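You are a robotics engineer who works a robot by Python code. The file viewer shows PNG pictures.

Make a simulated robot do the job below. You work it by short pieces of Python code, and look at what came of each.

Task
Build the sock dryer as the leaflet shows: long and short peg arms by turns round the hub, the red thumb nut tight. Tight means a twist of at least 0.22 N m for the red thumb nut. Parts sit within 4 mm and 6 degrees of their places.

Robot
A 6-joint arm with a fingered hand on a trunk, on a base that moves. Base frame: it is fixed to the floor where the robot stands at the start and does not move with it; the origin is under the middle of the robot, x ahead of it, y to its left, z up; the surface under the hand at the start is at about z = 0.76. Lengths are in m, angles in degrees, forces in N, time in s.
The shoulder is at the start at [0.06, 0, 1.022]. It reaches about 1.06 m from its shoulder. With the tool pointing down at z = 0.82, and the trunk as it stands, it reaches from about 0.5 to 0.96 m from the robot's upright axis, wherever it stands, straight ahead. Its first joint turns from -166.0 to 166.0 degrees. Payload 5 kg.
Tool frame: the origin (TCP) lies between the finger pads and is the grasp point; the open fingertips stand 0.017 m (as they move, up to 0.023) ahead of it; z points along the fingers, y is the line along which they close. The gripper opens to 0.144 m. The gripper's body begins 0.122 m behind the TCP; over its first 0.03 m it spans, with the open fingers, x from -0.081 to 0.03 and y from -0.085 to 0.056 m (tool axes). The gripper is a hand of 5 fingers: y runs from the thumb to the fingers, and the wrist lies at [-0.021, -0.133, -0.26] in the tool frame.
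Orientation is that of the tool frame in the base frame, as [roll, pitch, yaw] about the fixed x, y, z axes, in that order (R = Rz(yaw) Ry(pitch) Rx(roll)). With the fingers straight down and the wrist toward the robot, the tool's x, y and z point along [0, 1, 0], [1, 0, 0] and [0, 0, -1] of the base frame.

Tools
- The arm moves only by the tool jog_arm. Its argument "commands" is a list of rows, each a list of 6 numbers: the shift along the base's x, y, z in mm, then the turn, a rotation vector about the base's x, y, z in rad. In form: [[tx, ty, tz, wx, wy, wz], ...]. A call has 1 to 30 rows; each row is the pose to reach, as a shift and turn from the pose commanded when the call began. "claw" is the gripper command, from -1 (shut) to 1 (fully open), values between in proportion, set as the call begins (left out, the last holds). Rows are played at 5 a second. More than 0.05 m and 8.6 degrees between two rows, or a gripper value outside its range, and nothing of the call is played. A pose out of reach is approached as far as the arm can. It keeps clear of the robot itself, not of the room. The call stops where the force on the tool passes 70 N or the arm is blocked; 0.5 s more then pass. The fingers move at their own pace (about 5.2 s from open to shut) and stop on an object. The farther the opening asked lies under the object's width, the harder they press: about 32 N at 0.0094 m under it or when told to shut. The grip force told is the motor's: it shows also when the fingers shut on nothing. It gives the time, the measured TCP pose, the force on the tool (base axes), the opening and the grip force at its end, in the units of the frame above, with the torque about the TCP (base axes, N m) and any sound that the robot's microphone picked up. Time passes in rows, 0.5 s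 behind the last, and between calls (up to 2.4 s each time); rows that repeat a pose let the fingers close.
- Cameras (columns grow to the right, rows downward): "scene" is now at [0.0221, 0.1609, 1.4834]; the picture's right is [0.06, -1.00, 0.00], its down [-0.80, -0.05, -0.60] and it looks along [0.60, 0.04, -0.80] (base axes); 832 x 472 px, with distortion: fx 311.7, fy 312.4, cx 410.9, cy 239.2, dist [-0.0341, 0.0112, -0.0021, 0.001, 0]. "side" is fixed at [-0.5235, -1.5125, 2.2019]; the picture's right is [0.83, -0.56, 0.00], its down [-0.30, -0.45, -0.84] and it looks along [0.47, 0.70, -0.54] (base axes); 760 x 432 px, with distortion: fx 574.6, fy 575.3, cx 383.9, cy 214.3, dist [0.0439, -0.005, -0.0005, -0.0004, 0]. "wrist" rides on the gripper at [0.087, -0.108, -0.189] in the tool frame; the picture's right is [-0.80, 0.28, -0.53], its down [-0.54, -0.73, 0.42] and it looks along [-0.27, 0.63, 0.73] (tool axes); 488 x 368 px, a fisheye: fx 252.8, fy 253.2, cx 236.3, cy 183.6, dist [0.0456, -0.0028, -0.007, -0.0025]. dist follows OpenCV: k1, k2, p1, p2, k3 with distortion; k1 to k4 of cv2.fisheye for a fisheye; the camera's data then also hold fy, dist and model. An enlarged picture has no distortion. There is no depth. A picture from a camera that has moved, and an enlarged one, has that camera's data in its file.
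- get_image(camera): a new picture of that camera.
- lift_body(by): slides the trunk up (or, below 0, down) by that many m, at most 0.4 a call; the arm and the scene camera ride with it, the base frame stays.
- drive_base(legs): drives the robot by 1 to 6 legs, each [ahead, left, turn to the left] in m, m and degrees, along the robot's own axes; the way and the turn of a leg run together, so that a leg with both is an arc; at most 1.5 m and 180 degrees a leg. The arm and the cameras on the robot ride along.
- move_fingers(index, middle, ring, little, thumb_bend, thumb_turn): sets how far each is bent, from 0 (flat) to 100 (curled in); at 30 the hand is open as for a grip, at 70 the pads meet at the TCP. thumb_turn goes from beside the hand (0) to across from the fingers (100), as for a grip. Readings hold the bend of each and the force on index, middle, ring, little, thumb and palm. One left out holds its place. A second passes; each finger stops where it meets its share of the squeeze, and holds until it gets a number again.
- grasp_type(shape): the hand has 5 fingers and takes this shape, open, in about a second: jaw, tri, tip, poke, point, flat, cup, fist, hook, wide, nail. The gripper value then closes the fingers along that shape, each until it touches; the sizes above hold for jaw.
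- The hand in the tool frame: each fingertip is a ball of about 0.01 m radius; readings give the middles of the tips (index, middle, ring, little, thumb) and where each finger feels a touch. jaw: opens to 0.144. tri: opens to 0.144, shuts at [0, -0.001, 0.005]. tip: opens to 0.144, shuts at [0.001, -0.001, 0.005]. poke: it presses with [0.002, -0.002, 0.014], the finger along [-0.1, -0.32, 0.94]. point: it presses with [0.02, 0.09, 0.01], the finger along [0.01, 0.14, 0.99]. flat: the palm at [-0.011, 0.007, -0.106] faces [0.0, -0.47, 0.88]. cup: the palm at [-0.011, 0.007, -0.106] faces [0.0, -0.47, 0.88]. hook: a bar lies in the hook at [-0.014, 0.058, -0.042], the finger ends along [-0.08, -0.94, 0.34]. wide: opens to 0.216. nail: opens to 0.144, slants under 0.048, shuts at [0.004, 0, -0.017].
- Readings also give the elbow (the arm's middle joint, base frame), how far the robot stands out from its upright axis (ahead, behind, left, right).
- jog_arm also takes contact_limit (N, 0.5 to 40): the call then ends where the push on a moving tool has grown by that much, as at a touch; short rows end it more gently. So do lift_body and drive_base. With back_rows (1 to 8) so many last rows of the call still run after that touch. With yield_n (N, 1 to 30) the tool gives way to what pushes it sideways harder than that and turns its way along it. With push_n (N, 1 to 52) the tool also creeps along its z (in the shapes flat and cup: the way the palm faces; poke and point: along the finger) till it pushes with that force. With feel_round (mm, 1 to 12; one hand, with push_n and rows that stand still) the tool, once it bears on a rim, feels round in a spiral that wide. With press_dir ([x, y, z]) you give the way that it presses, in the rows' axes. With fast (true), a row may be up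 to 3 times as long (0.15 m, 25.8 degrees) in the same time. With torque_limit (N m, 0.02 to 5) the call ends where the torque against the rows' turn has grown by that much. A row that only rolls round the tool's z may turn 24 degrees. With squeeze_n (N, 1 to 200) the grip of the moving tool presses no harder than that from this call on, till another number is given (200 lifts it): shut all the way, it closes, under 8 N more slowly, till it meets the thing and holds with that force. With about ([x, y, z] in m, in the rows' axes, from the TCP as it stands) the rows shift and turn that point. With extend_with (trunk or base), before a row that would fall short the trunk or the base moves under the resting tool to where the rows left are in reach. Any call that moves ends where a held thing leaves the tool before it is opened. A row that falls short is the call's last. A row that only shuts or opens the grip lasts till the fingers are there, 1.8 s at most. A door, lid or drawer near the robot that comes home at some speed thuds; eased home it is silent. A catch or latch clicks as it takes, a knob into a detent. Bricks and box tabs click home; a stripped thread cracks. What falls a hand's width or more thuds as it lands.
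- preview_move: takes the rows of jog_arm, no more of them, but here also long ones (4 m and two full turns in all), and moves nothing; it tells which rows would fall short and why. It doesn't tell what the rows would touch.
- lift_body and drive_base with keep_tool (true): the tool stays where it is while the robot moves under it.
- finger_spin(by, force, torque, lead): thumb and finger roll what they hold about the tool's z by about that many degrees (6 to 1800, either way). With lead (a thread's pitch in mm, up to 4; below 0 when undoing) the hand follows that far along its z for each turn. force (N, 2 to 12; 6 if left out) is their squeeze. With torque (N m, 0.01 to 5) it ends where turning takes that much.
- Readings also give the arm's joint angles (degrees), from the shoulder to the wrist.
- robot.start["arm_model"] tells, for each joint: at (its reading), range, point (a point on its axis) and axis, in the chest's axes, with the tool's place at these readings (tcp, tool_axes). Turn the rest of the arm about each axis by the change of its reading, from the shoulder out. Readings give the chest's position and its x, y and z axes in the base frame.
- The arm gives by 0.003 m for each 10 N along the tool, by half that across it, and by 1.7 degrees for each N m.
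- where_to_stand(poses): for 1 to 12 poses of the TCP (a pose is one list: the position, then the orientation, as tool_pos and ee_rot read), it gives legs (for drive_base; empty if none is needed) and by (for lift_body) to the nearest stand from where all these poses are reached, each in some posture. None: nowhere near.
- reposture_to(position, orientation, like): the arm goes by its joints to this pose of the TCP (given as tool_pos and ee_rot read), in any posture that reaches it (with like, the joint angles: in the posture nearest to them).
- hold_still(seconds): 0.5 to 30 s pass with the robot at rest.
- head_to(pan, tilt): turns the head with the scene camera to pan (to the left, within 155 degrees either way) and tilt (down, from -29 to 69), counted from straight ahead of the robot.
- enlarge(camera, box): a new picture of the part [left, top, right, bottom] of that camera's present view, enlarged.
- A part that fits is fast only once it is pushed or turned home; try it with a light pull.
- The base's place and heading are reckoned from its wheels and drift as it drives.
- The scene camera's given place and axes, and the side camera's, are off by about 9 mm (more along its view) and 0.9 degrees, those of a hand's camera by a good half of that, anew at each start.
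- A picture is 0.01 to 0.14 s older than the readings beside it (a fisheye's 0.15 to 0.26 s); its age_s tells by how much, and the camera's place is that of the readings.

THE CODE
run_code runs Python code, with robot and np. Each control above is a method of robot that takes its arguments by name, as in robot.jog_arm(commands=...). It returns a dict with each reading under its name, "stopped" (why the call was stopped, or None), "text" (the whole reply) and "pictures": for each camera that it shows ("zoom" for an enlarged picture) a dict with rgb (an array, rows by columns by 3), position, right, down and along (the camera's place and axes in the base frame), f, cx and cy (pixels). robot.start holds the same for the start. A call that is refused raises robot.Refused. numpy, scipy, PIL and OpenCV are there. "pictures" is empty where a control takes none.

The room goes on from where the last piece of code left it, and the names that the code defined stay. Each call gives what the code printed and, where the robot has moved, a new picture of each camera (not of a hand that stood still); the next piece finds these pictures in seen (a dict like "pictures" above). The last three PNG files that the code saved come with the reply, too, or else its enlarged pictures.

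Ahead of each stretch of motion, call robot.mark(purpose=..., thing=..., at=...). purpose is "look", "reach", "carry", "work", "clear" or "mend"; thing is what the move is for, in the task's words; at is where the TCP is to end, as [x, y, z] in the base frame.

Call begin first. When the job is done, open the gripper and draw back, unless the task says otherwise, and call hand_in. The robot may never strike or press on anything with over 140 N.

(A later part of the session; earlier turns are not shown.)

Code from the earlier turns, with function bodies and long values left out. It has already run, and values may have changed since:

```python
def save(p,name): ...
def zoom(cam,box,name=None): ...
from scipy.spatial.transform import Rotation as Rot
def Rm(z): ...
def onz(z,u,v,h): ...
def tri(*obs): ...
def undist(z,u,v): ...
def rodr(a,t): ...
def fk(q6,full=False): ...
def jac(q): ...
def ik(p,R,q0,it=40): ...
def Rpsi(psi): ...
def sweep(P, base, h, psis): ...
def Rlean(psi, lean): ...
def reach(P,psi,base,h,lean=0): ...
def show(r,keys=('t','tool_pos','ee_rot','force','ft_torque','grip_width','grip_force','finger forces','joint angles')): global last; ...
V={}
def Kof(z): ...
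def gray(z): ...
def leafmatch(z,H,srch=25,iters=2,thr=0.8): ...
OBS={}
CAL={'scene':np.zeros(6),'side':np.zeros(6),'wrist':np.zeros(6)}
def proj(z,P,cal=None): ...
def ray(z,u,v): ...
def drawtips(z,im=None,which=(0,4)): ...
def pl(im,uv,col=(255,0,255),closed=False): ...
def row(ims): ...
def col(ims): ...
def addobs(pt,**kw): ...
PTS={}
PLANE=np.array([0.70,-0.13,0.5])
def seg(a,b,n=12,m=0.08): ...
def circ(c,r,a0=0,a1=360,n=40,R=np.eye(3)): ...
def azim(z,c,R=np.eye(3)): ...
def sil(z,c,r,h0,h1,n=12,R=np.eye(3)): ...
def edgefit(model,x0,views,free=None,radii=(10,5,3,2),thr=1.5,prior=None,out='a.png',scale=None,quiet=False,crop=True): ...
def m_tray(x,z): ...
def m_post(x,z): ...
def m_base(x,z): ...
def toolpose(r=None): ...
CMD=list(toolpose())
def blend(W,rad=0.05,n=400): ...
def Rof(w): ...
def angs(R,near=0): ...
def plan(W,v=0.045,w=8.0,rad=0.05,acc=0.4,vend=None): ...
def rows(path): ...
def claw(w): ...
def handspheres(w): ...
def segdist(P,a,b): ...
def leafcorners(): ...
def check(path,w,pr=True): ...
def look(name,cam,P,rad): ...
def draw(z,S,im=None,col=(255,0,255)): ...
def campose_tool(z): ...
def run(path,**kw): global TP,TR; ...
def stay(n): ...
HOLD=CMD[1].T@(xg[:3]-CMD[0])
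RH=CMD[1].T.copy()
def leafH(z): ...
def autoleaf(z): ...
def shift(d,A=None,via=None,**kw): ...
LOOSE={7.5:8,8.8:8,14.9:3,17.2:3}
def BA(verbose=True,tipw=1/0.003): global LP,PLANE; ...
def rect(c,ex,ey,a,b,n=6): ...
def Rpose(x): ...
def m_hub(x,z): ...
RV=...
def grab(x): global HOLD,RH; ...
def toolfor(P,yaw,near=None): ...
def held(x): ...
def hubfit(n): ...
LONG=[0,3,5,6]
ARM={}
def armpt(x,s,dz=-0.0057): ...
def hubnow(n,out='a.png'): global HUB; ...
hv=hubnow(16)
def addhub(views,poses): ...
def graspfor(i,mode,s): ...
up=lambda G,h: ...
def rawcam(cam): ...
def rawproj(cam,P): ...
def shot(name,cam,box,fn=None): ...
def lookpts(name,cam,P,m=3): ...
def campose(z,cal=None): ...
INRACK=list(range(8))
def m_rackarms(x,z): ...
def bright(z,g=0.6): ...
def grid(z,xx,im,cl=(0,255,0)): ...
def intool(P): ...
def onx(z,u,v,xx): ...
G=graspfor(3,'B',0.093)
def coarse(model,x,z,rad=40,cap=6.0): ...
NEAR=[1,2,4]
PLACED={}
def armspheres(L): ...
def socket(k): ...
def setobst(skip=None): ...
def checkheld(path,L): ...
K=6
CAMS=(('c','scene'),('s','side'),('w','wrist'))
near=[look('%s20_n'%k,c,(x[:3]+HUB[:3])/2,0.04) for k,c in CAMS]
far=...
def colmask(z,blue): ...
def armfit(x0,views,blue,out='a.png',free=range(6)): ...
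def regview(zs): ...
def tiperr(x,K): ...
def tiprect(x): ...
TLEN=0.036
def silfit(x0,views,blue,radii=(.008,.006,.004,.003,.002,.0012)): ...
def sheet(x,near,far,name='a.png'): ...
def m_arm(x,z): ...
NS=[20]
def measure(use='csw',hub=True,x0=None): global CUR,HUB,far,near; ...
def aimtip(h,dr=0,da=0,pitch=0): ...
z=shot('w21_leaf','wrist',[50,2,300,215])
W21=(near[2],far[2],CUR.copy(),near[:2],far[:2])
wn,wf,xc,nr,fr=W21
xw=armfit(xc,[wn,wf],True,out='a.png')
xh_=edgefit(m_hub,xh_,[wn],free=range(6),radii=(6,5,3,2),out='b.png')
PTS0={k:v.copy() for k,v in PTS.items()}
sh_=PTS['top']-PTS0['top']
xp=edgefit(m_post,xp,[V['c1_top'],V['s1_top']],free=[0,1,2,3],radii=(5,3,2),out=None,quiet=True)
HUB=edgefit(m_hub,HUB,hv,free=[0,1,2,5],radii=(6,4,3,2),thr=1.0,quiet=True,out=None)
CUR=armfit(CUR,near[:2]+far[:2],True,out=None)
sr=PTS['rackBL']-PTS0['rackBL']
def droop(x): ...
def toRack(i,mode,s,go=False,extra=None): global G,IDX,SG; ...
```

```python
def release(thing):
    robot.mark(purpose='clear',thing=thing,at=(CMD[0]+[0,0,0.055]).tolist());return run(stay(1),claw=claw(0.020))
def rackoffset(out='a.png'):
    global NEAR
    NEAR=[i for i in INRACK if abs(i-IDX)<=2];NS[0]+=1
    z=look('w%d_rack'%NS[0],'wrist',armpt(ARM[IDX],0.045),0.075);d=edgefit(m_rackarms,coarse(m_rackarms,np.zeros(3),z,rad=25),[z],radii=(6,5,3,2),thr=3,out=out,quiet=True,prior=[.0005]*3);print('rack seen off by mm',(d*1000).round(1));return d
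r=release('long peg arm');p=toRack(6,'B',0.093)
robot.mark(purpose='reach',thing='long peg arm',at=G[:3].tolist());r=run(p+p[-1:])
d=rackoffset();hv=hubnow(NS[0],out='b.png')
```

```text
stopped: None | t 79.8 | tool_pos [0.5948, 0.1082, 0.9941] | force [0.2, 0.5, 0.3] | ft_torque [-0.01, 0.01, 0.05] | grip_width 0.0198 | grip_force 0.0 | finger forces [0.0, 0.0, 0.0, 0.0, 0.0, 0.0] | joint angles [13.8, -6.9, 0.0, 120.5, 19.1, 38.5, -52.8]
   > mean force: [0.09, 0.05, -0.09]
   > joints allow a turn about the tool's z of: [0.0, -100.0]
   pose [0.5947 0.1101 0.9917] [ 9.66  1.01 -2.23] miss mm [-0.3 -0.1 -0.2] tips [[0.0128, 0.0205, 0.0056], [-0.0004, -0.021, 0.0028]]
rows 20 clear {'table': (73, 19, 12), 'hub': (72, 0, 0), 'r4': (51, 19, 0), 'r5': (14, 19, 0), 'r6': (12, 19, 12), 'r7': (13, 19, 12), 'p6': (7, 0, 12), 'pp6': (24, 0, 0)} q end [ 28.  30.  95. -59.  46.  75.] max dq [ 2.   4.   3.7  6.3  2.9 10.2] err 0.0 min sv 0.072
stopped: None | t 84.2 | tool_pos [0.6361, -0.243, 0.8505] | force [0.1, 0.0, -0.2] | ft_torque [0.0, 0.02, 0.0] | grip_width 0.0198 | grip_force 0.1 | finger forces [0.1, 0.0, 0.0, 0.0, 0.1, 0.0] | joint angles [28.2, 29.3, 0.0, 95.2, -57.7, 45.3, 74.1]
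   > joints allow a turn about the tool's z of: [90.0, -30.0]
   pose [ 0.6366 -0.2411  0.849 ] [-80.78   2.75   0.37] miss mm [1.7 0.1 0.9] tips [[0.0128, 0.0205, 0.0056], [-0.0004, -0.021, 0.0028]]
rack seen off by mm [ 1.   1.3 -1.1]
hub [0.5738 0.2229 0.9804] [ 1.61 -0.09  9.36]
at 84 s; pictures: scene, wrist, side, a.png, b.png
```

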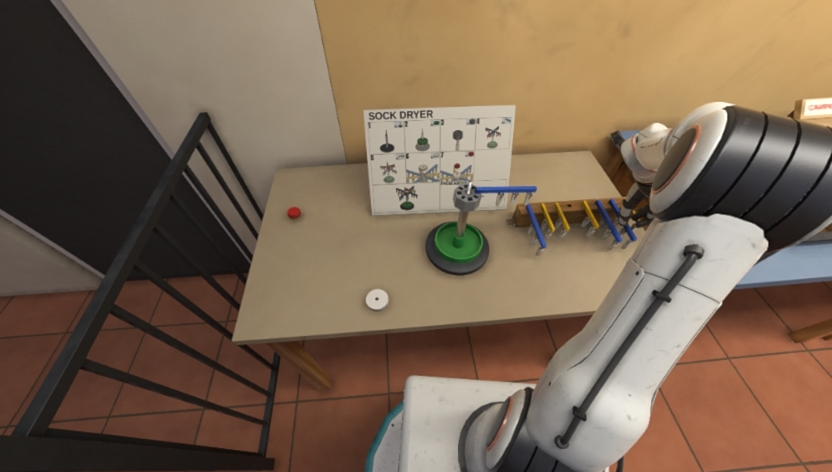

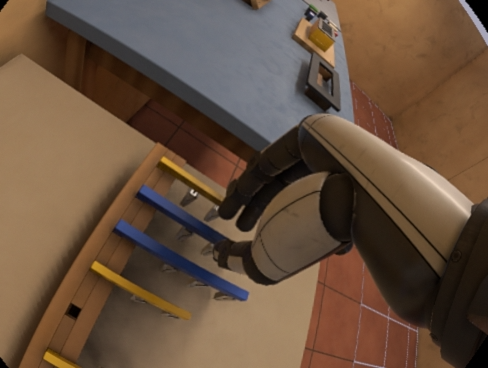

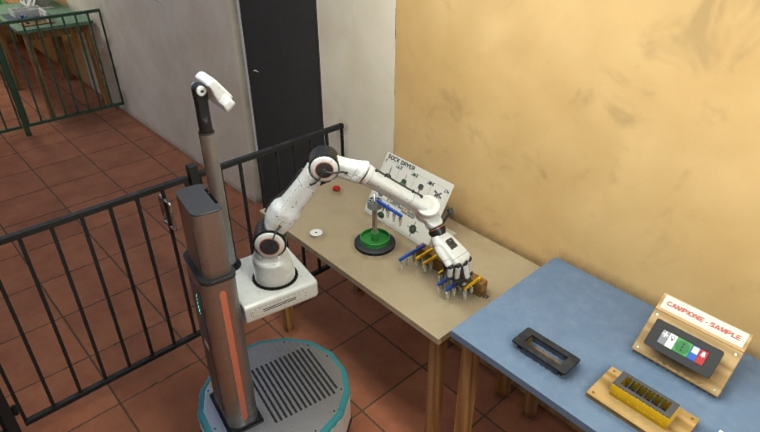

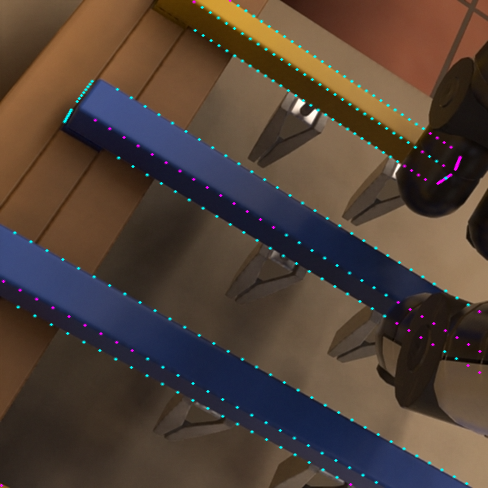

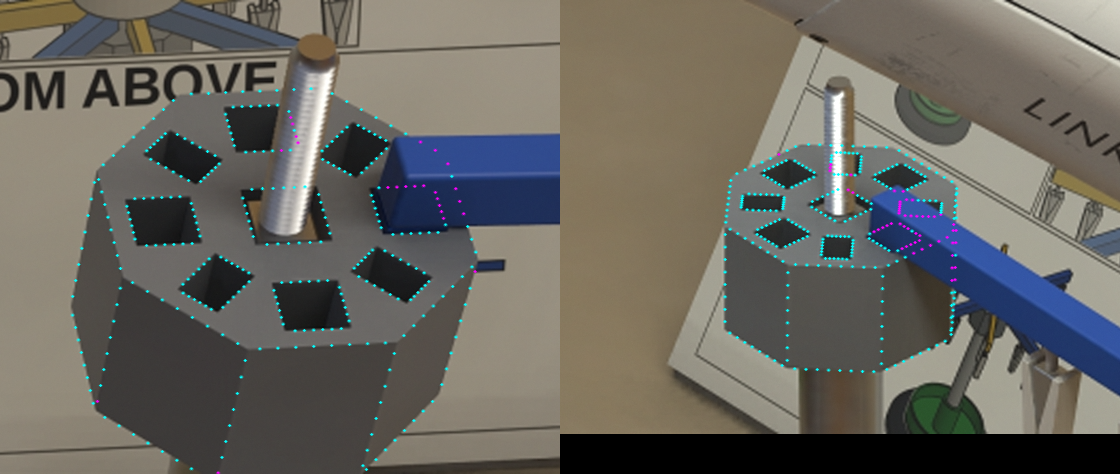

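```python
def sockR(K): return Rpose(HUB)@rodr([0,0,1],K*np.pi/4)
def tiperr(x,K):
    S,th=socket(K);R=Rpose(x);tip=x[:3]-R[:,2]*TLEN;Rs=sockR(K);e=Rs.T@(tip-S);a=Rot.from_matrix(Rs.T@R).as_rotvec()
    print('tip (radial, across, up) mm',(e*1000).round(2),'roll,pitch,yaw',np.degrees(a).round(2));return e
def aimtip(h,dr=0,da=0,pitch=0,near=None):
    S,th=socket(K);Rs=sockR(K);R=Rs@rodr([0,1,0],np.radians(pitch));P=S+Rs@[dr,da,h]+R[:,2]*TLEN;Rt=R@RH.T
    return np.r_[P-Rt@HOLD,angs(Rt,angs(CMD[1])[0] if near is None else near)]
def pick(d):
    global G,CUR,HOLD,RH
    G=G.copy();G[:3]+=d*[1,0.8,0.4]
    r=run(plan([up(G,0.012),G],v=0.009,rad=0.005,acc=0.35))
    if r['stopped'] or max(r['finger forces'])>1 or np.abs(r['force']).max()>2.5: print('TOUCH');return False
    r=run(stay(1),claw=-1,squeeze_n=16);t=np.array(r['fingertips']);print(t[[0,1,4]].tolist())
    CUR=ARM[IDX].copy();CUR[9]=0.022;grab(CUR);print('bar in tool',intool(armpt(CUR,SG)))
    # the bar settles along the fingers' line
    sg=np.sign(RH[0,0]);R0=np.diag([sg,-sg,-1.]);pt=Rot.from_matrix(RH@R0.T).as_rotvec()[1]
    RH=Rot.from_rotvec([SETTLE[0],pt,SETTLE[1]]).as_matrix()@R0;c=intool(armpt(CUR,SG));c[1]=0.0002;HOLD=c-RH@[SG,0,-0.0057]
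    f=r['finger forces'];return min(f[0],f[1])>3 and f[4]>8
R1=Rot.from_euler('xyz',[177.59,0.946,178.83],degrees=True).as_matrix();v=Rot.from_matrix(R1@np.diag([-1,1,-1.])).as_rotvec();print(np.degrees(v));SETTLE=[v[0],v[2]*0.7]
ok=pick(d);print(ok)
def toHub(k,psi):
    global K
    K=k
    if IDX in INRACK: INRACK.remove(IDX)
    setobst();T=aimtip(0.008,near=psi);th=socket(K)[1];a0=angs(CMD[1]);out=np.array([np.cos(th),np.sin(th),0,0,0,0]);return T,a0,out
T,a0,out=toHub(4,-80)
p=plan([[*(CMD[0]+[0,0,0.08]),*a0],[0.53,-0.07,1.07,*T[3:]],up(T,0.04)+0.025*out,up(T,0.02),T],v=0.04,w=7.5,rad=[0.025,0.08,0.04,0.015],acc=0.12)
check(p,0.01);checkheld(p,0.14)
```

```text
[ 2.4002 -0.9704 -1.1499]
stopped: None | t 85.6 | tool_pos [0.6358, -0.2432, 0.8282] | force [-0.6, 0.2, 0.1] | ft_torque [-0.01, 0.03, -0.02] | grip_width 0.0198 | grip_force 0.1 | finger forces [0.1, 0.0, 0.0, 0.0, 0.1, 0.0] | joint angles [27.9, 31.1, 0.0, 96.0, -60.5, 43.9, 77.9]
   > joints allow a turn about the tool's z of: [90.0, -30.0]
   pose [ 0.6352 -0.2414  0.8265] [-80.54   2.09  -0.13] miss mm [-0.6 -1.2 -1.1] tips [[0.0128, 0.0205, 0.0056], [-0.0004, -0.021, 0.0028]]
stopped: None | t 87.1 | tool_pos [0.6357, -0.2432, 0.8281] | force [0.5, -0.3, -0.6] | ft_torque [-0.01, -0.01, 0.01] | grip_width 0.0051 | grip_force 15.7 | finger forces [7.0, 7.8, 0.0, 0.0, 14.7, 0.1] | joint angles [27.9, 31.1, 0.0, 96.0, -60.5, 43.9, 77.9]
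   > mean force: [0.01, -0.07, 0.39]
   > touch: [[0.0139, 0.0036, 0.0054], [-0.0119, 0.0032, 0.0039], -, -, [0.0004, -0.0063, 0.0044]]
   > joints allow a turn about the tool's z of: [90.0, -30.0]
   pose [ 0.6352 -0.2414  0.8264] [-80.53   2.05  -0.15] miss mm [-0.1  0.  -0.1] tips [[0.0134, 0.0109, 0.0045], [0.0007, -0.0146, 0.004]]
[[0.0134, 0.0109, 0.0045], [-0.0122, 0.0104, 0.0066], [0.0007, -0.0146, 0.004]]
bar in tool [-0.0001 -0.0005  0.0031]
True
rows 23 clear {'table': (59, 0, 12), 'hub': (77, 22, 0), 'r4': (51, 0, 1), 'r5': (12, 0, 0), 'r7': (10, 0, 13)} q end [-29.  -9. 118. -68. 105.  85.] max dq [6.1 4.9 3.  1.9 5.1 3.3] err 0.1 min sv 0.081
held clear {'stud': (9, 22), 'hub': (6, 22), 'r5': (27, 2), 'r7': (28, 0), 'p6': (17, 22)}
at 87 s; pictures: scene, wrist, side
```

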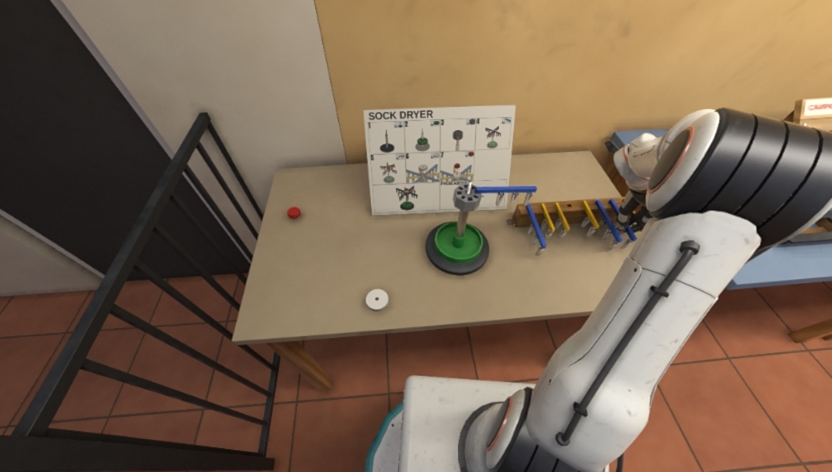

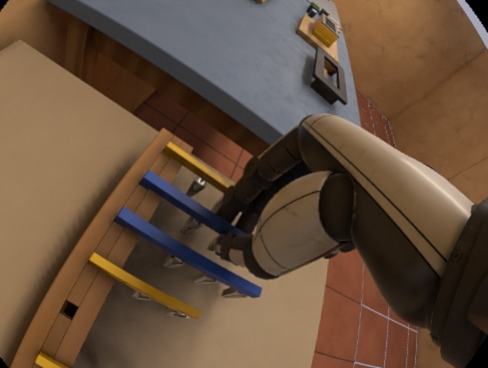

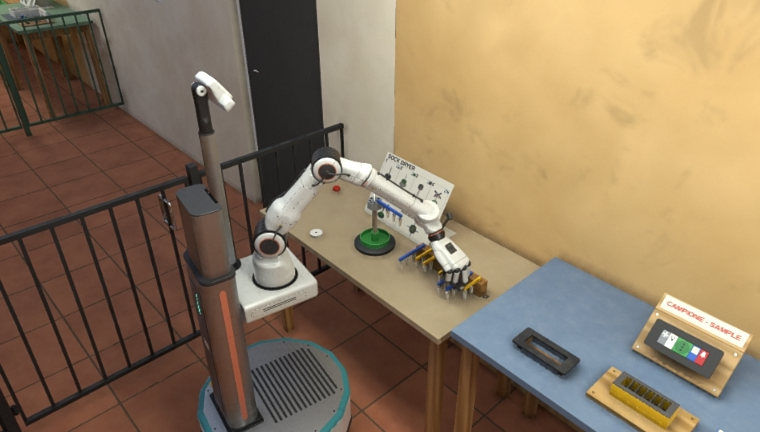

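```python
HOLD[1]-=0.0015
def regview(zs):
    z=zs[0];z['off']=0;x=HUB.copy();x[:3]+=coarse(m_hub,x,z,rad=30);o,R=campose(z);dv=(HUB[:3]-o)/np.linalg.norm(HUB[:3]-o)
    x=edgefit(m_hub,x,[z],free=[0,1,2],radii=(6,5,3,2),thr=1.0,out=None,quiet=True,prior=[.001]*15);off=HUB[:3]-x[:3];off-=0.7*dv*(off@dv)
    for v in zs: v['off']=off
    print('wrist offset',(off*1000).round(1))
def measure(use='csw',hub='',x0=None):
    global HUB,CUR,near,far
    NS[0]+=1;n=NS[0];x=held(CUR) if x0 is None else np.array(x0);blue=x[6]>.1
    near=[look('%s%d_n'%(k,n),c,(x[:3]+HUB[:3])/2,0.045) for k,c in CAMS]
    far=[lookpts('%s%d_f'%(k,n),c,[armpt(x,-.01,.01),armpt(x,-.01,-.04),armpt(x,x[6]+.008,.01),armpt(x,x[6]+.008,-.02)]) for k,c in CAMS]
    return refit(use,hub,x)
def refit(use,hub='',x=None):
    global HUB,CUR
    x=held(CUR) if x is None else x;sel=[i for i,(k,c) in enumerate(CAMS) if k in use]
    if hub:
        HUB=edgefit(m_hub,HUB,[near['cs'.index(k)] for k in hub],free=[0,1,3,4,5],radii=(6,4,3,2),thr=1.0,quiet=True,out=None,prior=[.0003]*3+[.01]*12);print('hub',HUB[:3],np.degrees(HUB[3:6]).round(2))
    if 'w' in use: regview([near[2],far[2]])
    y=armfit(x,[near[i] for i in sel]+[far[i] for i in sel],x[6]>.1,out=None)
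    print('predicted',end=' ');tiperr(x,K);print('seen     ',end=' ');e=tiperr(y,K);sheet(y,near,far);CUR=y;grab(CUR);return e
def sheet(x,near,far,name='a.png'):
    S,th=socket(K);Rs=sockR(K);so=np.vstack(rect(S,Rs[:,0],Rs[:,1],.0054,.0054 if K%2==0 else .0039))
    f=lambda z:draw(z,so,draw(z,m_arm(x,z),bright(z,.75),(0,255,255)),(255,0,0));ims=[]
    for z,zf in zip(near,far):
        im=f(z)
        if im.shape[1]>490: c=int(np.clip(proj(z,x[:3])[0],245,im.shape[1]-245));im=im[:,c-245:c+245]
        ims.append(row([im,f(zf)]))
    save(col(ims),name)
T,a0,out=toHub(4,-80)
p=plan([[*(CMD[0]+[0,0,0.08]),*a0],[0.53,-0.07,1.07,*T[3:]],up(T,0.04)+0.025*out,up(T,0.02),T],v=0.04,w=7.5,rad=[0.025,0.08,0.04,0.015],acc=0.12)
robot.mark(purpose='carry',thing='long peg arm',at=(T[:3]-[0,0,0.032]).tolist())
r=run(p+p[-1:]);e=measure('sw')
```

```text
stopped: None | t 92.8 | tool_pos [0.4631, 0.202, 1.0236] | force [0.0, 0.8, -0.1] | ft_torque [0.02, 0.0, 0.01] | grip_width 0.0047 | grip_force 16.1 | finger forces [6.9, 8.4, 0.0, 0.0, 15.3, 0.0] | joint angles [-28.3, -8.5, 0.0, 117.4, -68.7, 105.4, 83.8]
   > touch: [[0.0131, 0.0029, 0.0052], [-0.0104, 0.0028, 0.0063], -, -, [0.0001, -0.0068, 0.0039]]
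   > joints allow a turn about the tool's z of: [140.0, -70.0]
   pose [0.4614 0.2026 1.0207] [-81.8   -0.13  -1.03] miss mm [-0.7  0.5 -0.4] tips [[0.0134, 0.0109, 0.0045], [0.0007, -0.0146, 0.004]]
wrist offset [0.5 0.6 0.1]
predicted tip (radial, across, up) mm [0.78 0.15 7.19] roll,pitch,yaw [ 0.2  -0.25 -0.36]
seen      tip (radial, across, up) mm [-0.55  2.09  9.61] roll,pitch,yaw [ 0.59  0.67 -1.85]
at 93 s; pictures: scene, wrist, side, a.png
```

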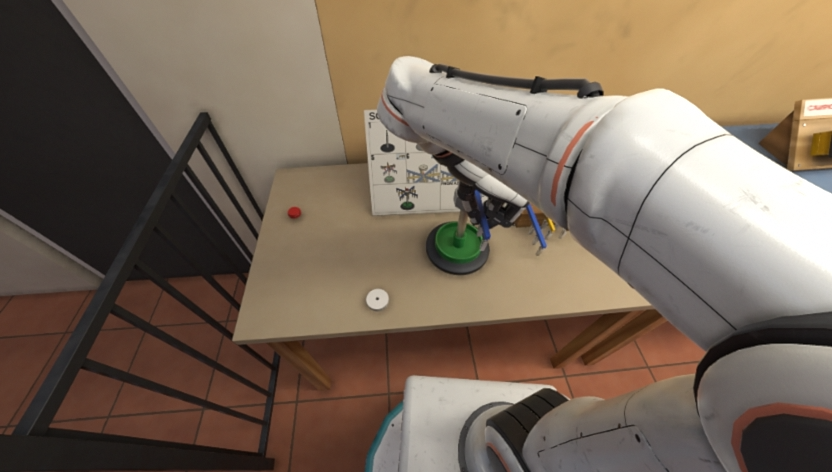

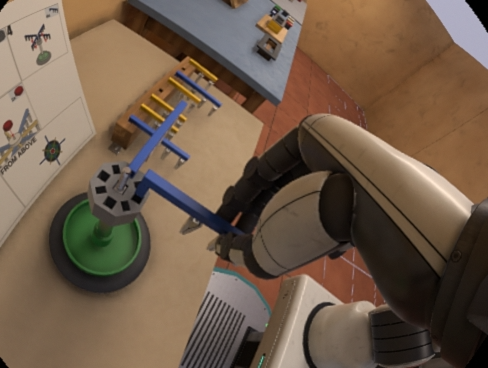

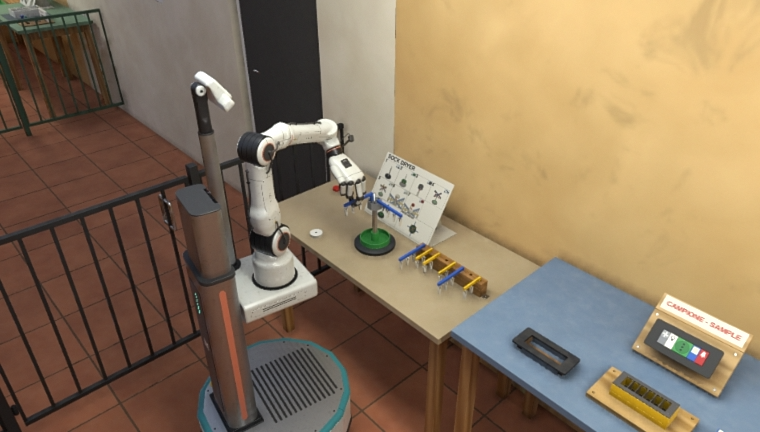

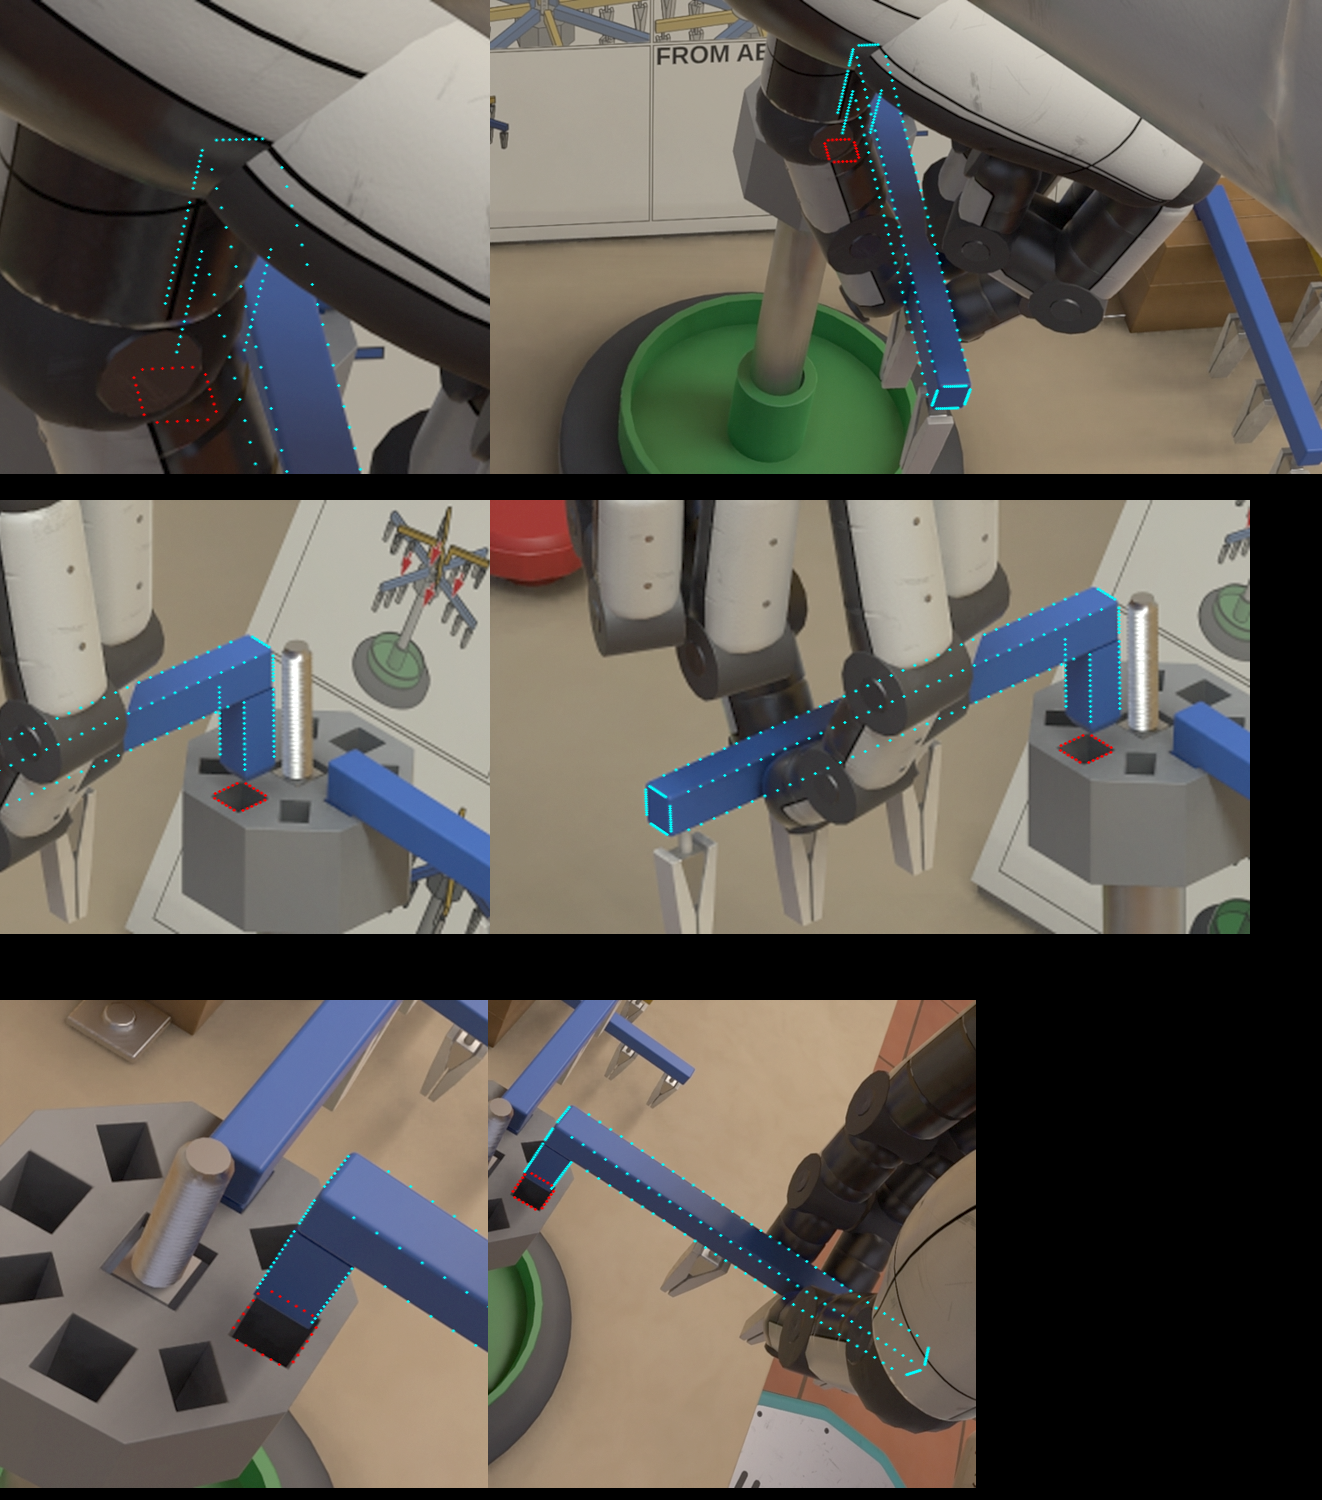

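```python
def lineup(use,hub=''):
    p=plan([aimtip(0.006),aimtip(0.0025)],v=0.004,w=1,rad=0.002);run(p+p[-1:]);return measure(use,hub)
def insert(use,hub=''):
    r=run(plan([aimtip(0.0005),aimtip(-0.0245)],v=0.004,w=1,rad=0.001),contact_limit=4);return measure(use,hub)
e=lineup('csw')
if np.abs(e[:2]).max()<0.0012 and e[2]>0.001: e=insert('csw')
```

```text
stopped: None | t 94.3 | tool_pos [0.4608, 0.2002, 1.0166] | force [0.1, -0.3, -0.7] | ft_torque [-0.02, 0.0, -0.02] | grip_width 0.0047 | grip_force 16.2 | finger forces [6.9, 8.5, 0.1, 0.0, 15.3, 0.1] | joint angles [-27.8, -9.1, 0.0, 118.6, -67.4, 102.6, 83.4]
   > touch: [[0.0129, 0.0031, 0.0056], [-0.0117, 0.0031, 0.0054], -, -, [0.0003, -0.0076, 0.0033]]
   > joints allow a turn about the tool's z of: [140.0, -80.0]
   pose [0.4621 0.2013 1.0139] [-79.89  -0.37  -0.48] miss mm [ 0.7 -0.2 -0.8] tips [[0.0134, 0.0109, 0.0045], [0.0007, -0.0146, 0.004]]
wrist offset [0.9 0.9 0.5]
predicted tip (radial, across, up) mm [-0.86  0.29  2.38] roll,pitch,yaw [0.02 0.39 0.04]
seen      tip (radial, across, up) mm [-1.18 -1.03  2.87] roll,pitch,yaw [-1.38  0.45  0.18]
stopped: None | t 96.7 | tool_pos [0.4608, 0.2013, 0.991] | force [-0.3, -0.8, 0.2] | ft_torque [0.01, -0.02, -0.04] | grip_width 0.0047 | grip_force 15.9 | finger forces [7.1, 8.4, 0.1, 0.0, 15.3, 0.1] | joint angles [-28.5, -7.1, 0.0, 120.9, -66.9, 99.8, 87.4]
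   > touch: [[0.0123, 0.0035, 0.0051], [-0.0115, 0.003, 0.006], -, -, [0.0002, -0.0074, 0.0043]]
   > joints allow a turn about the tool's z of: [130.0, -80.0]
   pose [0.4615 0.2023 0.9867] [-79.97  -1.02  -1.54] miss mm [ 0.3  0.4 -0.6] tips [[0.0134, 0.0109, 0.0045], [0.0007, -0.0146, 0.004]]
wrist offset [0.4 0.1 1. ]
predicted tip (radial, across, up) mm [ -0.23  -0.67 -25.37] roll,pitch,yaw [-0.32 -0.19  0.11]
seen      tip (radial, across, up) mm [  0.38   2.44 -23.89] roll,pitch,yaw [ 4.32  0.36 -0.06]
at 97 s; pictures: scene, wrist, side, a.png
```

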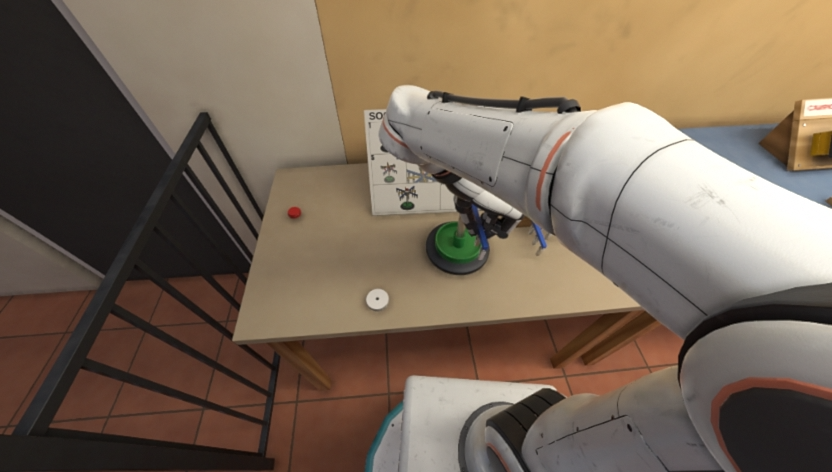

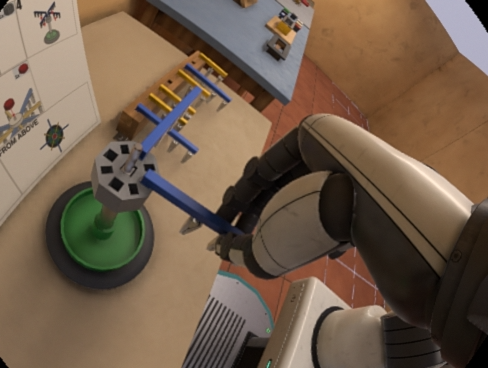

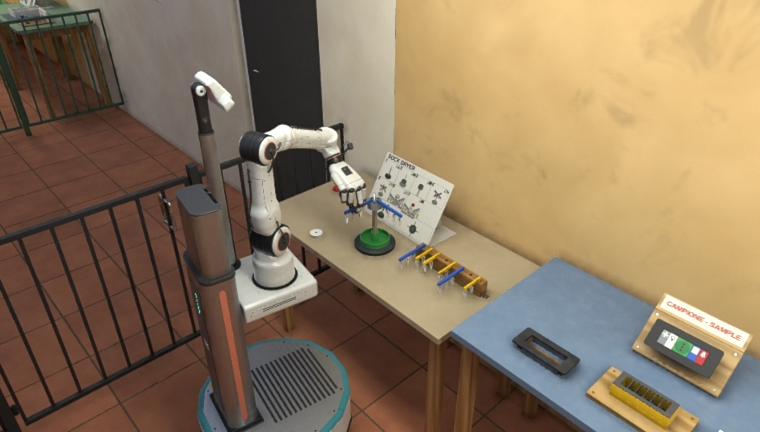

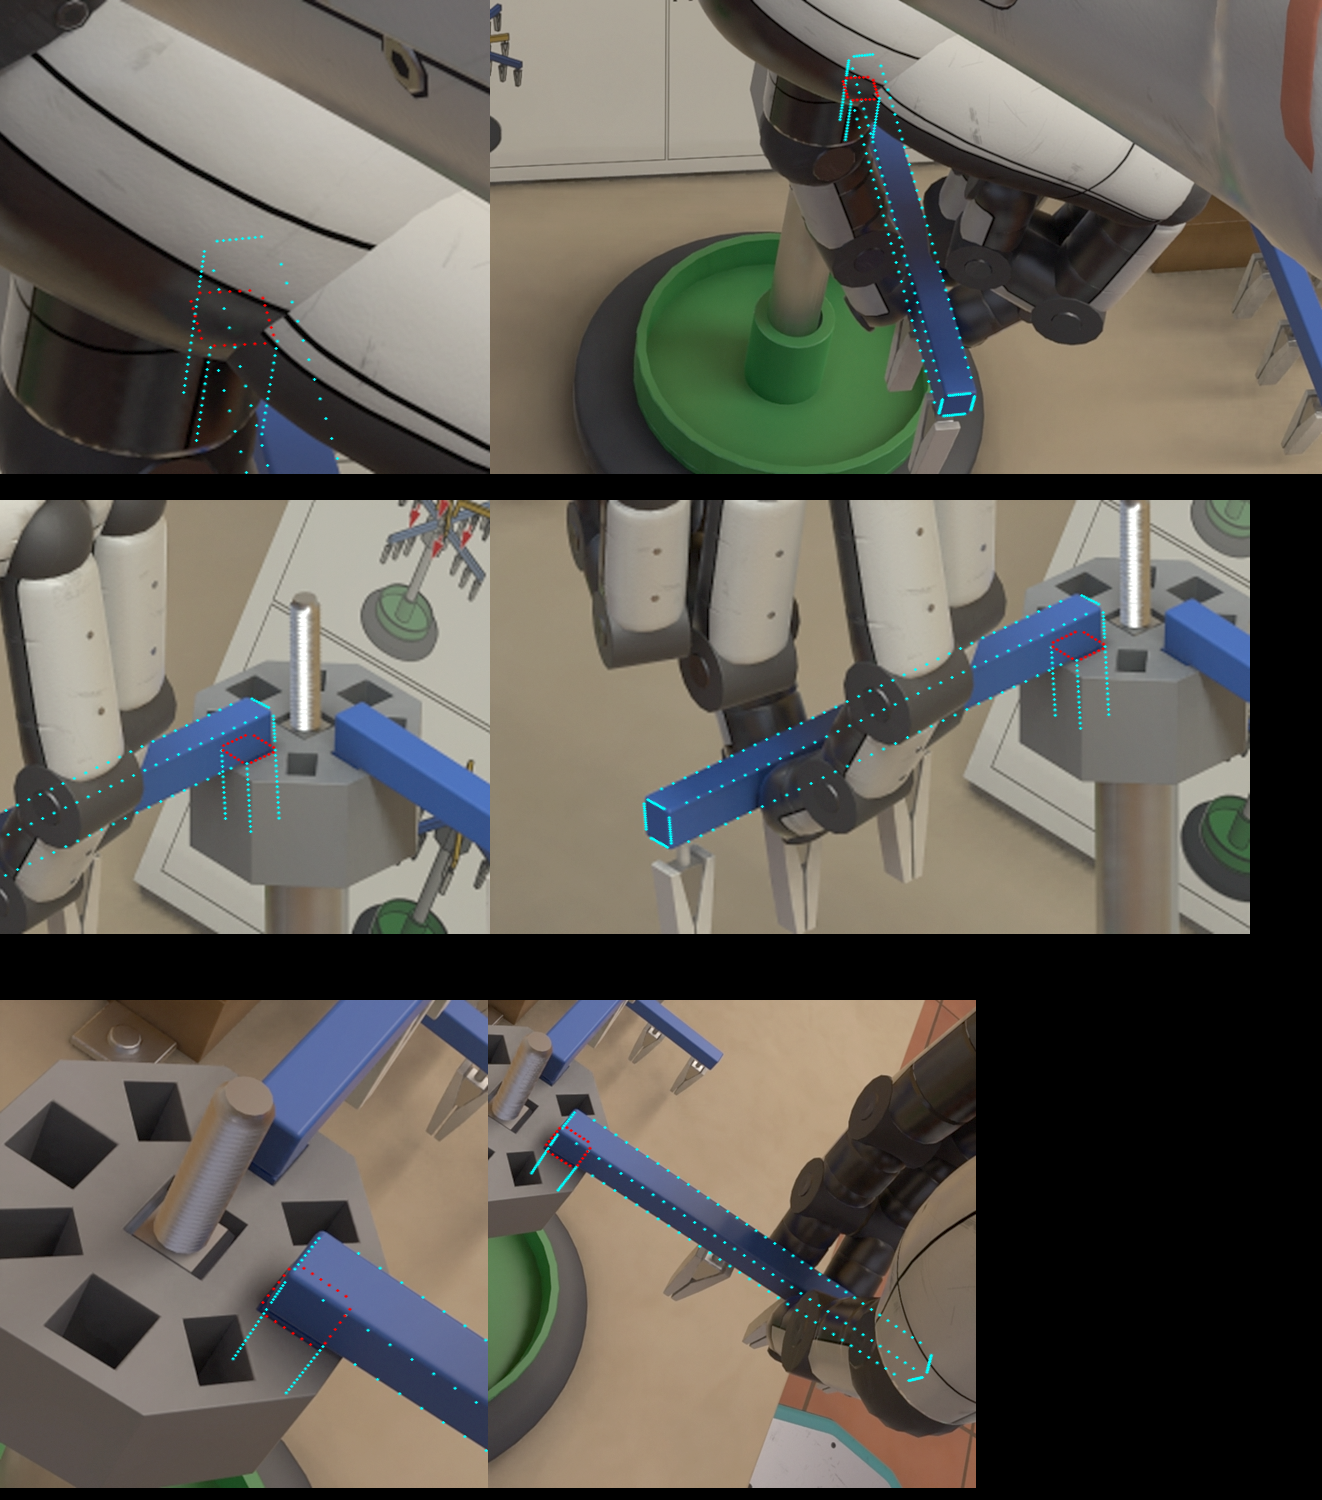

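```python
def placed():
    S,th=socket(K);x=CUR.copy();x[:3]=S+[0,0,.0125];x[5]=th;PLACED[K]=droop(x)
placed();r=release('long peg arm')
p=toRack(5,'B',0.066,extra=[[0.49,0.02,1.05,-81,0,0]])
robot.mark(purpose='reach',thing='long peg arm',at=G[:3].tolist());r=run(p+p[-1:])
d=rackoffset();hv=hubnow(NS[0],out='b.png')
```

```text
stopped: None | t 98.2 | tool_pos [0.4608, 0.2013, 0.9912] | force [0.3, -0.9, -0.2] | ft_torque [-0.01, 0.01, 0.01] | grip_width 0.0199 | grip_force 0.1 | finger forces [0.0, 0.0, 0.0, 0.1, 0.0, 0.0] | joint angles [-28.5, -7.2, 0.0, 120.9, -66.9, 99.8, 87.4]
   > mean force: [0.05, 0.06, -0.27]
   > joints allow a turn about the tool's z of: [130.0, -80.0]
   pose [0.4614 0.2023 0.987 ] [-79.95  -0.98  -1.53] miss mm [-0.1  0.   0.2] tips [[0.0128, 0.0187, 0.0062], [0.0, -0.0216, 0.0039]]
rows 21 clear {'table': (74, 20, 12), 'hub': (71, 0, 12), 'r4': (14, 20, 0), 'r5': (12, 20, 12), 'r7': (49, 20, 13), 'p4': (3, 0, 0), 'pp4': (18, 0, 0)} q end [ 23.  29.  96. -60.  49.  78.] max dq [6.3 5.1 5.  1.8 5.1 4.6] err 0.0 min sv 0.088
stopped: None | t 103.8 | tool_pos [0.6538, -0.1968, 0.8547] | force [0.1, 1.1, -0.4] | ft_torque [0.02, -0.01, 0.01] | grip_width 0.0193 | grip_force 0.0 | finger forces [0.0, 0.1, 0.0, 0.0, 0.0, 0.0] | joint angles [23.0, 28.6, 0.0, 95.9, -59.9, 49.4, 77.7]
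   > joints allow a turn about the tool's z of: [90.0, -30.0]
   pose [ 0.6524 -0.1956  0.8511] [-80.89   2.26   0.05] miss mm [-2.4 -0.2  2. ] tips [[0.0128, 0.0187, 0.0062], [0.0, -0.0216, 0.0039]]
rack seen off by mm [-1.8  0.2  0.4]
hub [0.5733 0.2228 0.9805] [ 1.89 -1.44  9.16]
at 104 s; pictures: scene, wrist, side, a.png, b.png
```

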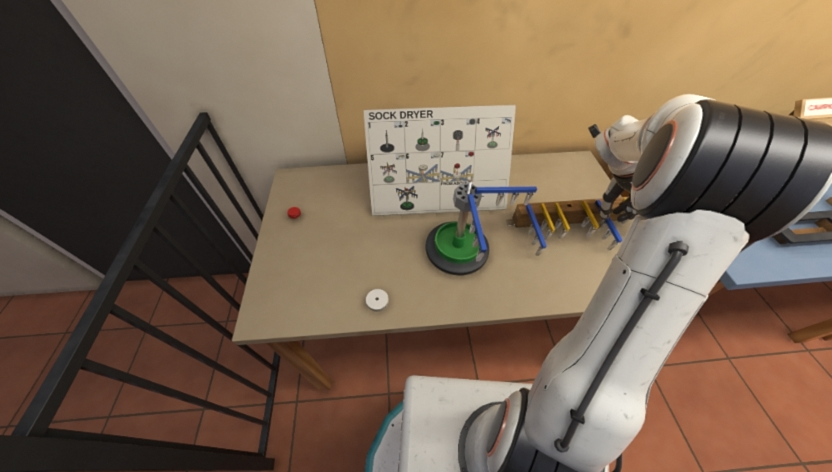

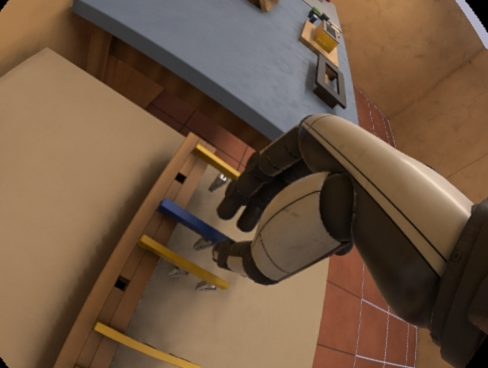

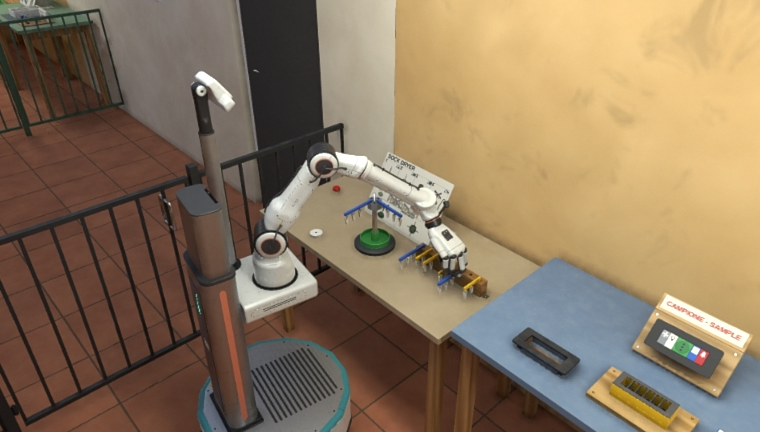

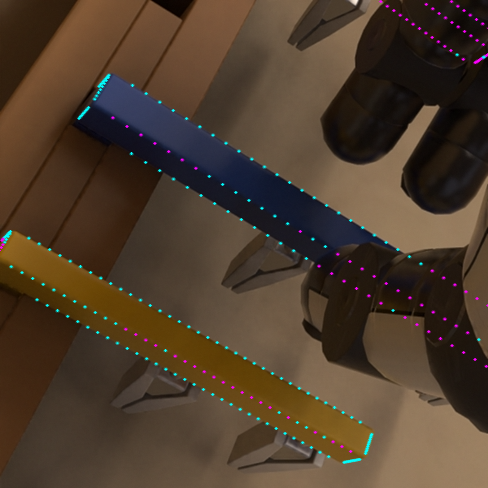

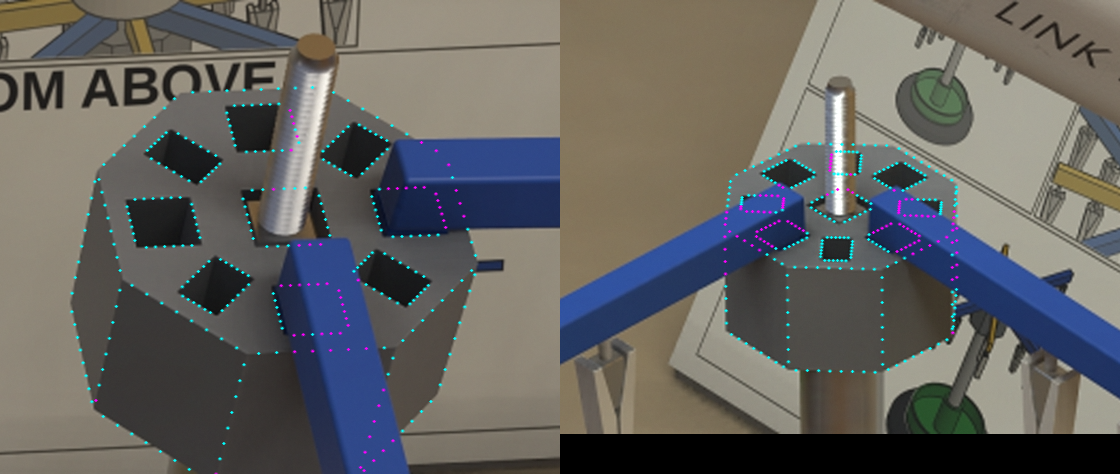

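```python
def pick(d):
    global G,CUR,HOLD,RH
    G=G.copy();G[:3]+=d*[0.3,0.8,0.3]
    r=run(plan([up(G,0.012),G],v=0.009,rad=0.005,acc=0.35))
    if r['stopped'] or max(r['finger forces'])>1 or np.abs(r['force']).max()>2.5: print('TOUCH');return False
    r=run(stay(1),claw=-1,squeeze_n=16);t=np.array(r['fingertips']);print(t[[0,1,4]].tolist())
    CUR=ARM[IDX].copy();CUR[9]=0.022;grab(CUR);print('bar in tool',intool(armpt(CUR,SG)))
    sg=np.sign(RH[0,0]);R0=np.diag([sg,-sg,-1.]);pt=Rot.from_matrix(RH@R0.T).as_rotvec()[1]
    RH=Rot.from_rotvec([np.radians(1.8),pt,np.radians(-0.2)]).as_matrix()@R0;c=intool(armpt(CUR,SG));c[1]=(t[0,1]+t[1,1])/4+t[4,1]/2+0.0005;HOLD=c-RH@[SG,0,-0.0057]
    f=r['finger forces'];return min(f[0],f[1])>3 and f[4]>8
ok=pick(d);print(ok)
T,a0,out=toHub(0,100)
for W in ([[*(CMD[0]+[0,0,0.075]),*a0],[0.665,-0.12,1.03,-45,0,0],[0.69,0.10,1.085,50,0,0],up(T,0.035)+0.015*out,T],):
    p=plan(W,v=0.045,w=8.3,rad=[0.025,0.08,0.06,0.02],acc=0.2)
    check(p,0.01);checkheld(p,0.14)
```

```text
stopped: None | t 105.2 | tool_pos [0.6557, -0.1977, 0.8317] | force [-1.0, -0.5, 0.1] | ft_torque [0.03, -0.01, -0.02] | grip_width 0.0193 | grip_force 0.1 | finger forces [0.0, 0.1, 0.0, 0.0, 0.1, 0.0] | joint angles [22.9, 30.7, 0.0, 96.1, -61.3, 47.8, 80.8]
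   > joints allow a turn about the tool's z of: [90.0, -30.0]
   pose [ 0.6571 -0.1951  0.8278] [-80.88   2.15  -0.04] miss mm [ 2.9  0.1 -1.4] tips [[0.0128, 0.0187, 0.0062], [0.0, -0.0216, 0.0039]]
stopped: None | t 106.7 | tool_pos [0.6561, -0.198, 0.8319] | force [0.2, -0.6, 0.9] | ft_torque [0.0, -0.03, -0.04] | grip_width 0.0043 | grip_force 16.0 | finger forces [10.3, 5.5, 0.1, 0.0, 15.2, 0.0] | joint angles [22.9, 30.7, 0.0, 96.0, -61.4, 47.8, 81.0]
   > mean force: [-0.09, -0.33, 0.47]
   > touch: [[0.013, 0.0048, 0.0067], [-0.0126, 0.0041, 0.0046], -, -, [0.0, -0.0066, 0.0038]]
   > joints allow a turn about the tool's z of: [90.0, -30.0]
   pose [ 0.6574 -0.1954  0.8281] [-80.97   2.24  -0.09] miss mm [ 0.3 -0.3  0.3] tips [[0.0121, 0.0109, 0.0064], [0.0003, -0.0136, 0.0038]]
[[0.0121, 0.0109, 0.0064], [-0.0129, 0.0122, 0.0048], [0.0003, -0.0136, 0.0038]]
bar in tool [-0.0026 -0.0008  0.0037]
True
rows 28 clear {'post': (69, 27, 12), 'table': (63, 0, 12), 'hub': (52, 27, 0), 'r4': (13, 0, 0), 'r7': (46, 0, 14), 'p6': (72, 27, 0)} q end [   6.   29.   72.    4.  110. -144.] max dq [ 2.1  3.9  4.   7.9  5.7 13. ] err 0.0 min sv 0.085
held clear {'stud': (8, 27), 'hub': (7, 27), 'r4': (28, 1), 'p6': (15, 27), 'p4': (28, 27)}
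at 107 s; pictures: scene, wrist, side
```

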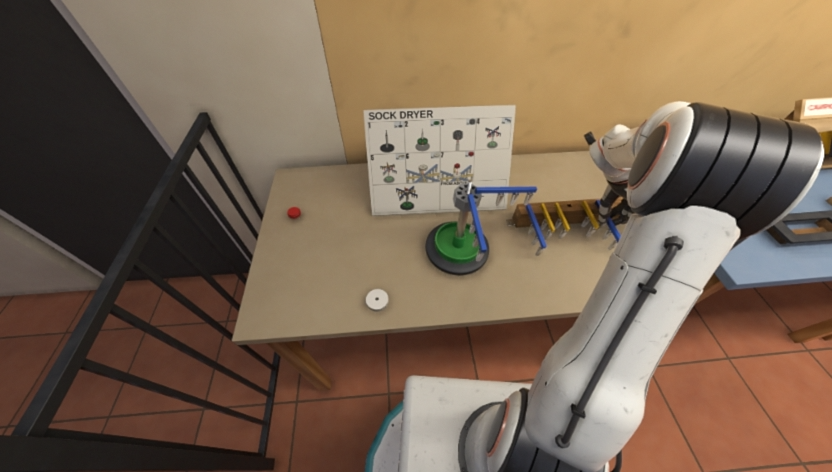

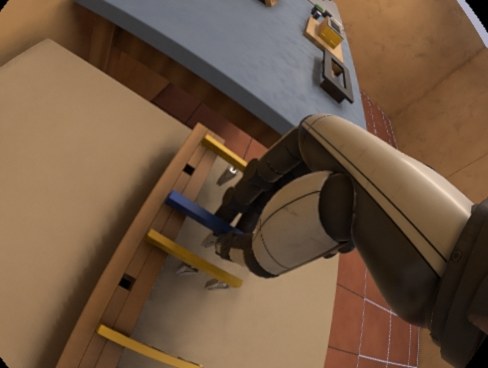

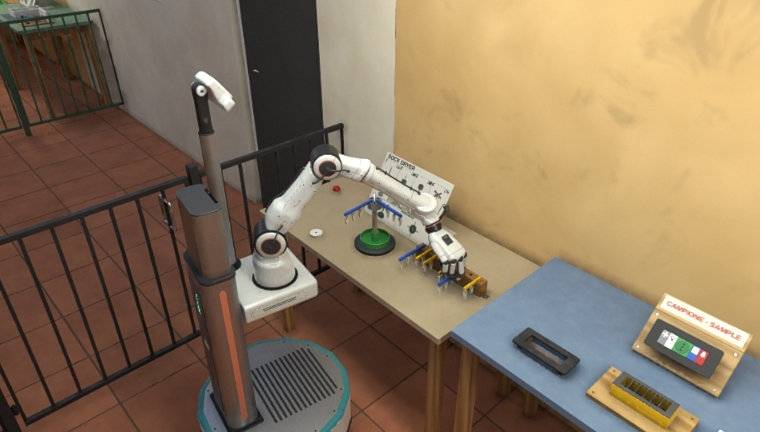

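```python
robot.mark(purpose='carry',thing='long peg arm',at=(T[:3]-[0,0,0.032]).tolist())
r=run(p+p[-1:]);e=measure('csw')
```

```text
stopped: None | t 112.7 | tool_pos [0.654, 0.2349, 1.0265] | force [-0.5, 1.0, -0.6] | ft_torque [0.02, 0.03, -0.02] | grip_width 0.003 | grip_force 15.8 | finger forces [8.4, 6.7, 0.1, 0.1, 15.0, 0.1] | joint angles [5.8, 27.9, 0.0, 72.5, 4.2, 109.6, -144.5]
   > touch: [[0.0123, 0.0031, 0.0066], [-0.013, 0.0037, 0.0055], -, -, [0.0006, -0.0067, 0.0052]]
   > joints allow a turn about the tool's z of: [230.0, -20.0]
   pose [0.6537 0.236  1.0241] [98.96 -1.95 -3.56] miss mm [-1.4  0.9 -0.8] tips [[0.0121, 0.0093, 0.0059], [0.0001, -0.0149, 0.0039]]
wrist offset [1.8 1.2 2. ]
predicted tip (radial, across, up) mm [-1.14  1.08  6.94] roll,pitch,yaw [ 0.12 -0.22  0.04]
seen      tip (radial, across, up) mm [ 0.67 -2.06  4.96] roll,pitch,yaw [-0.38 -1.92  2.49]
at 113 s; pictures: scene, wrist, side, a.png
```

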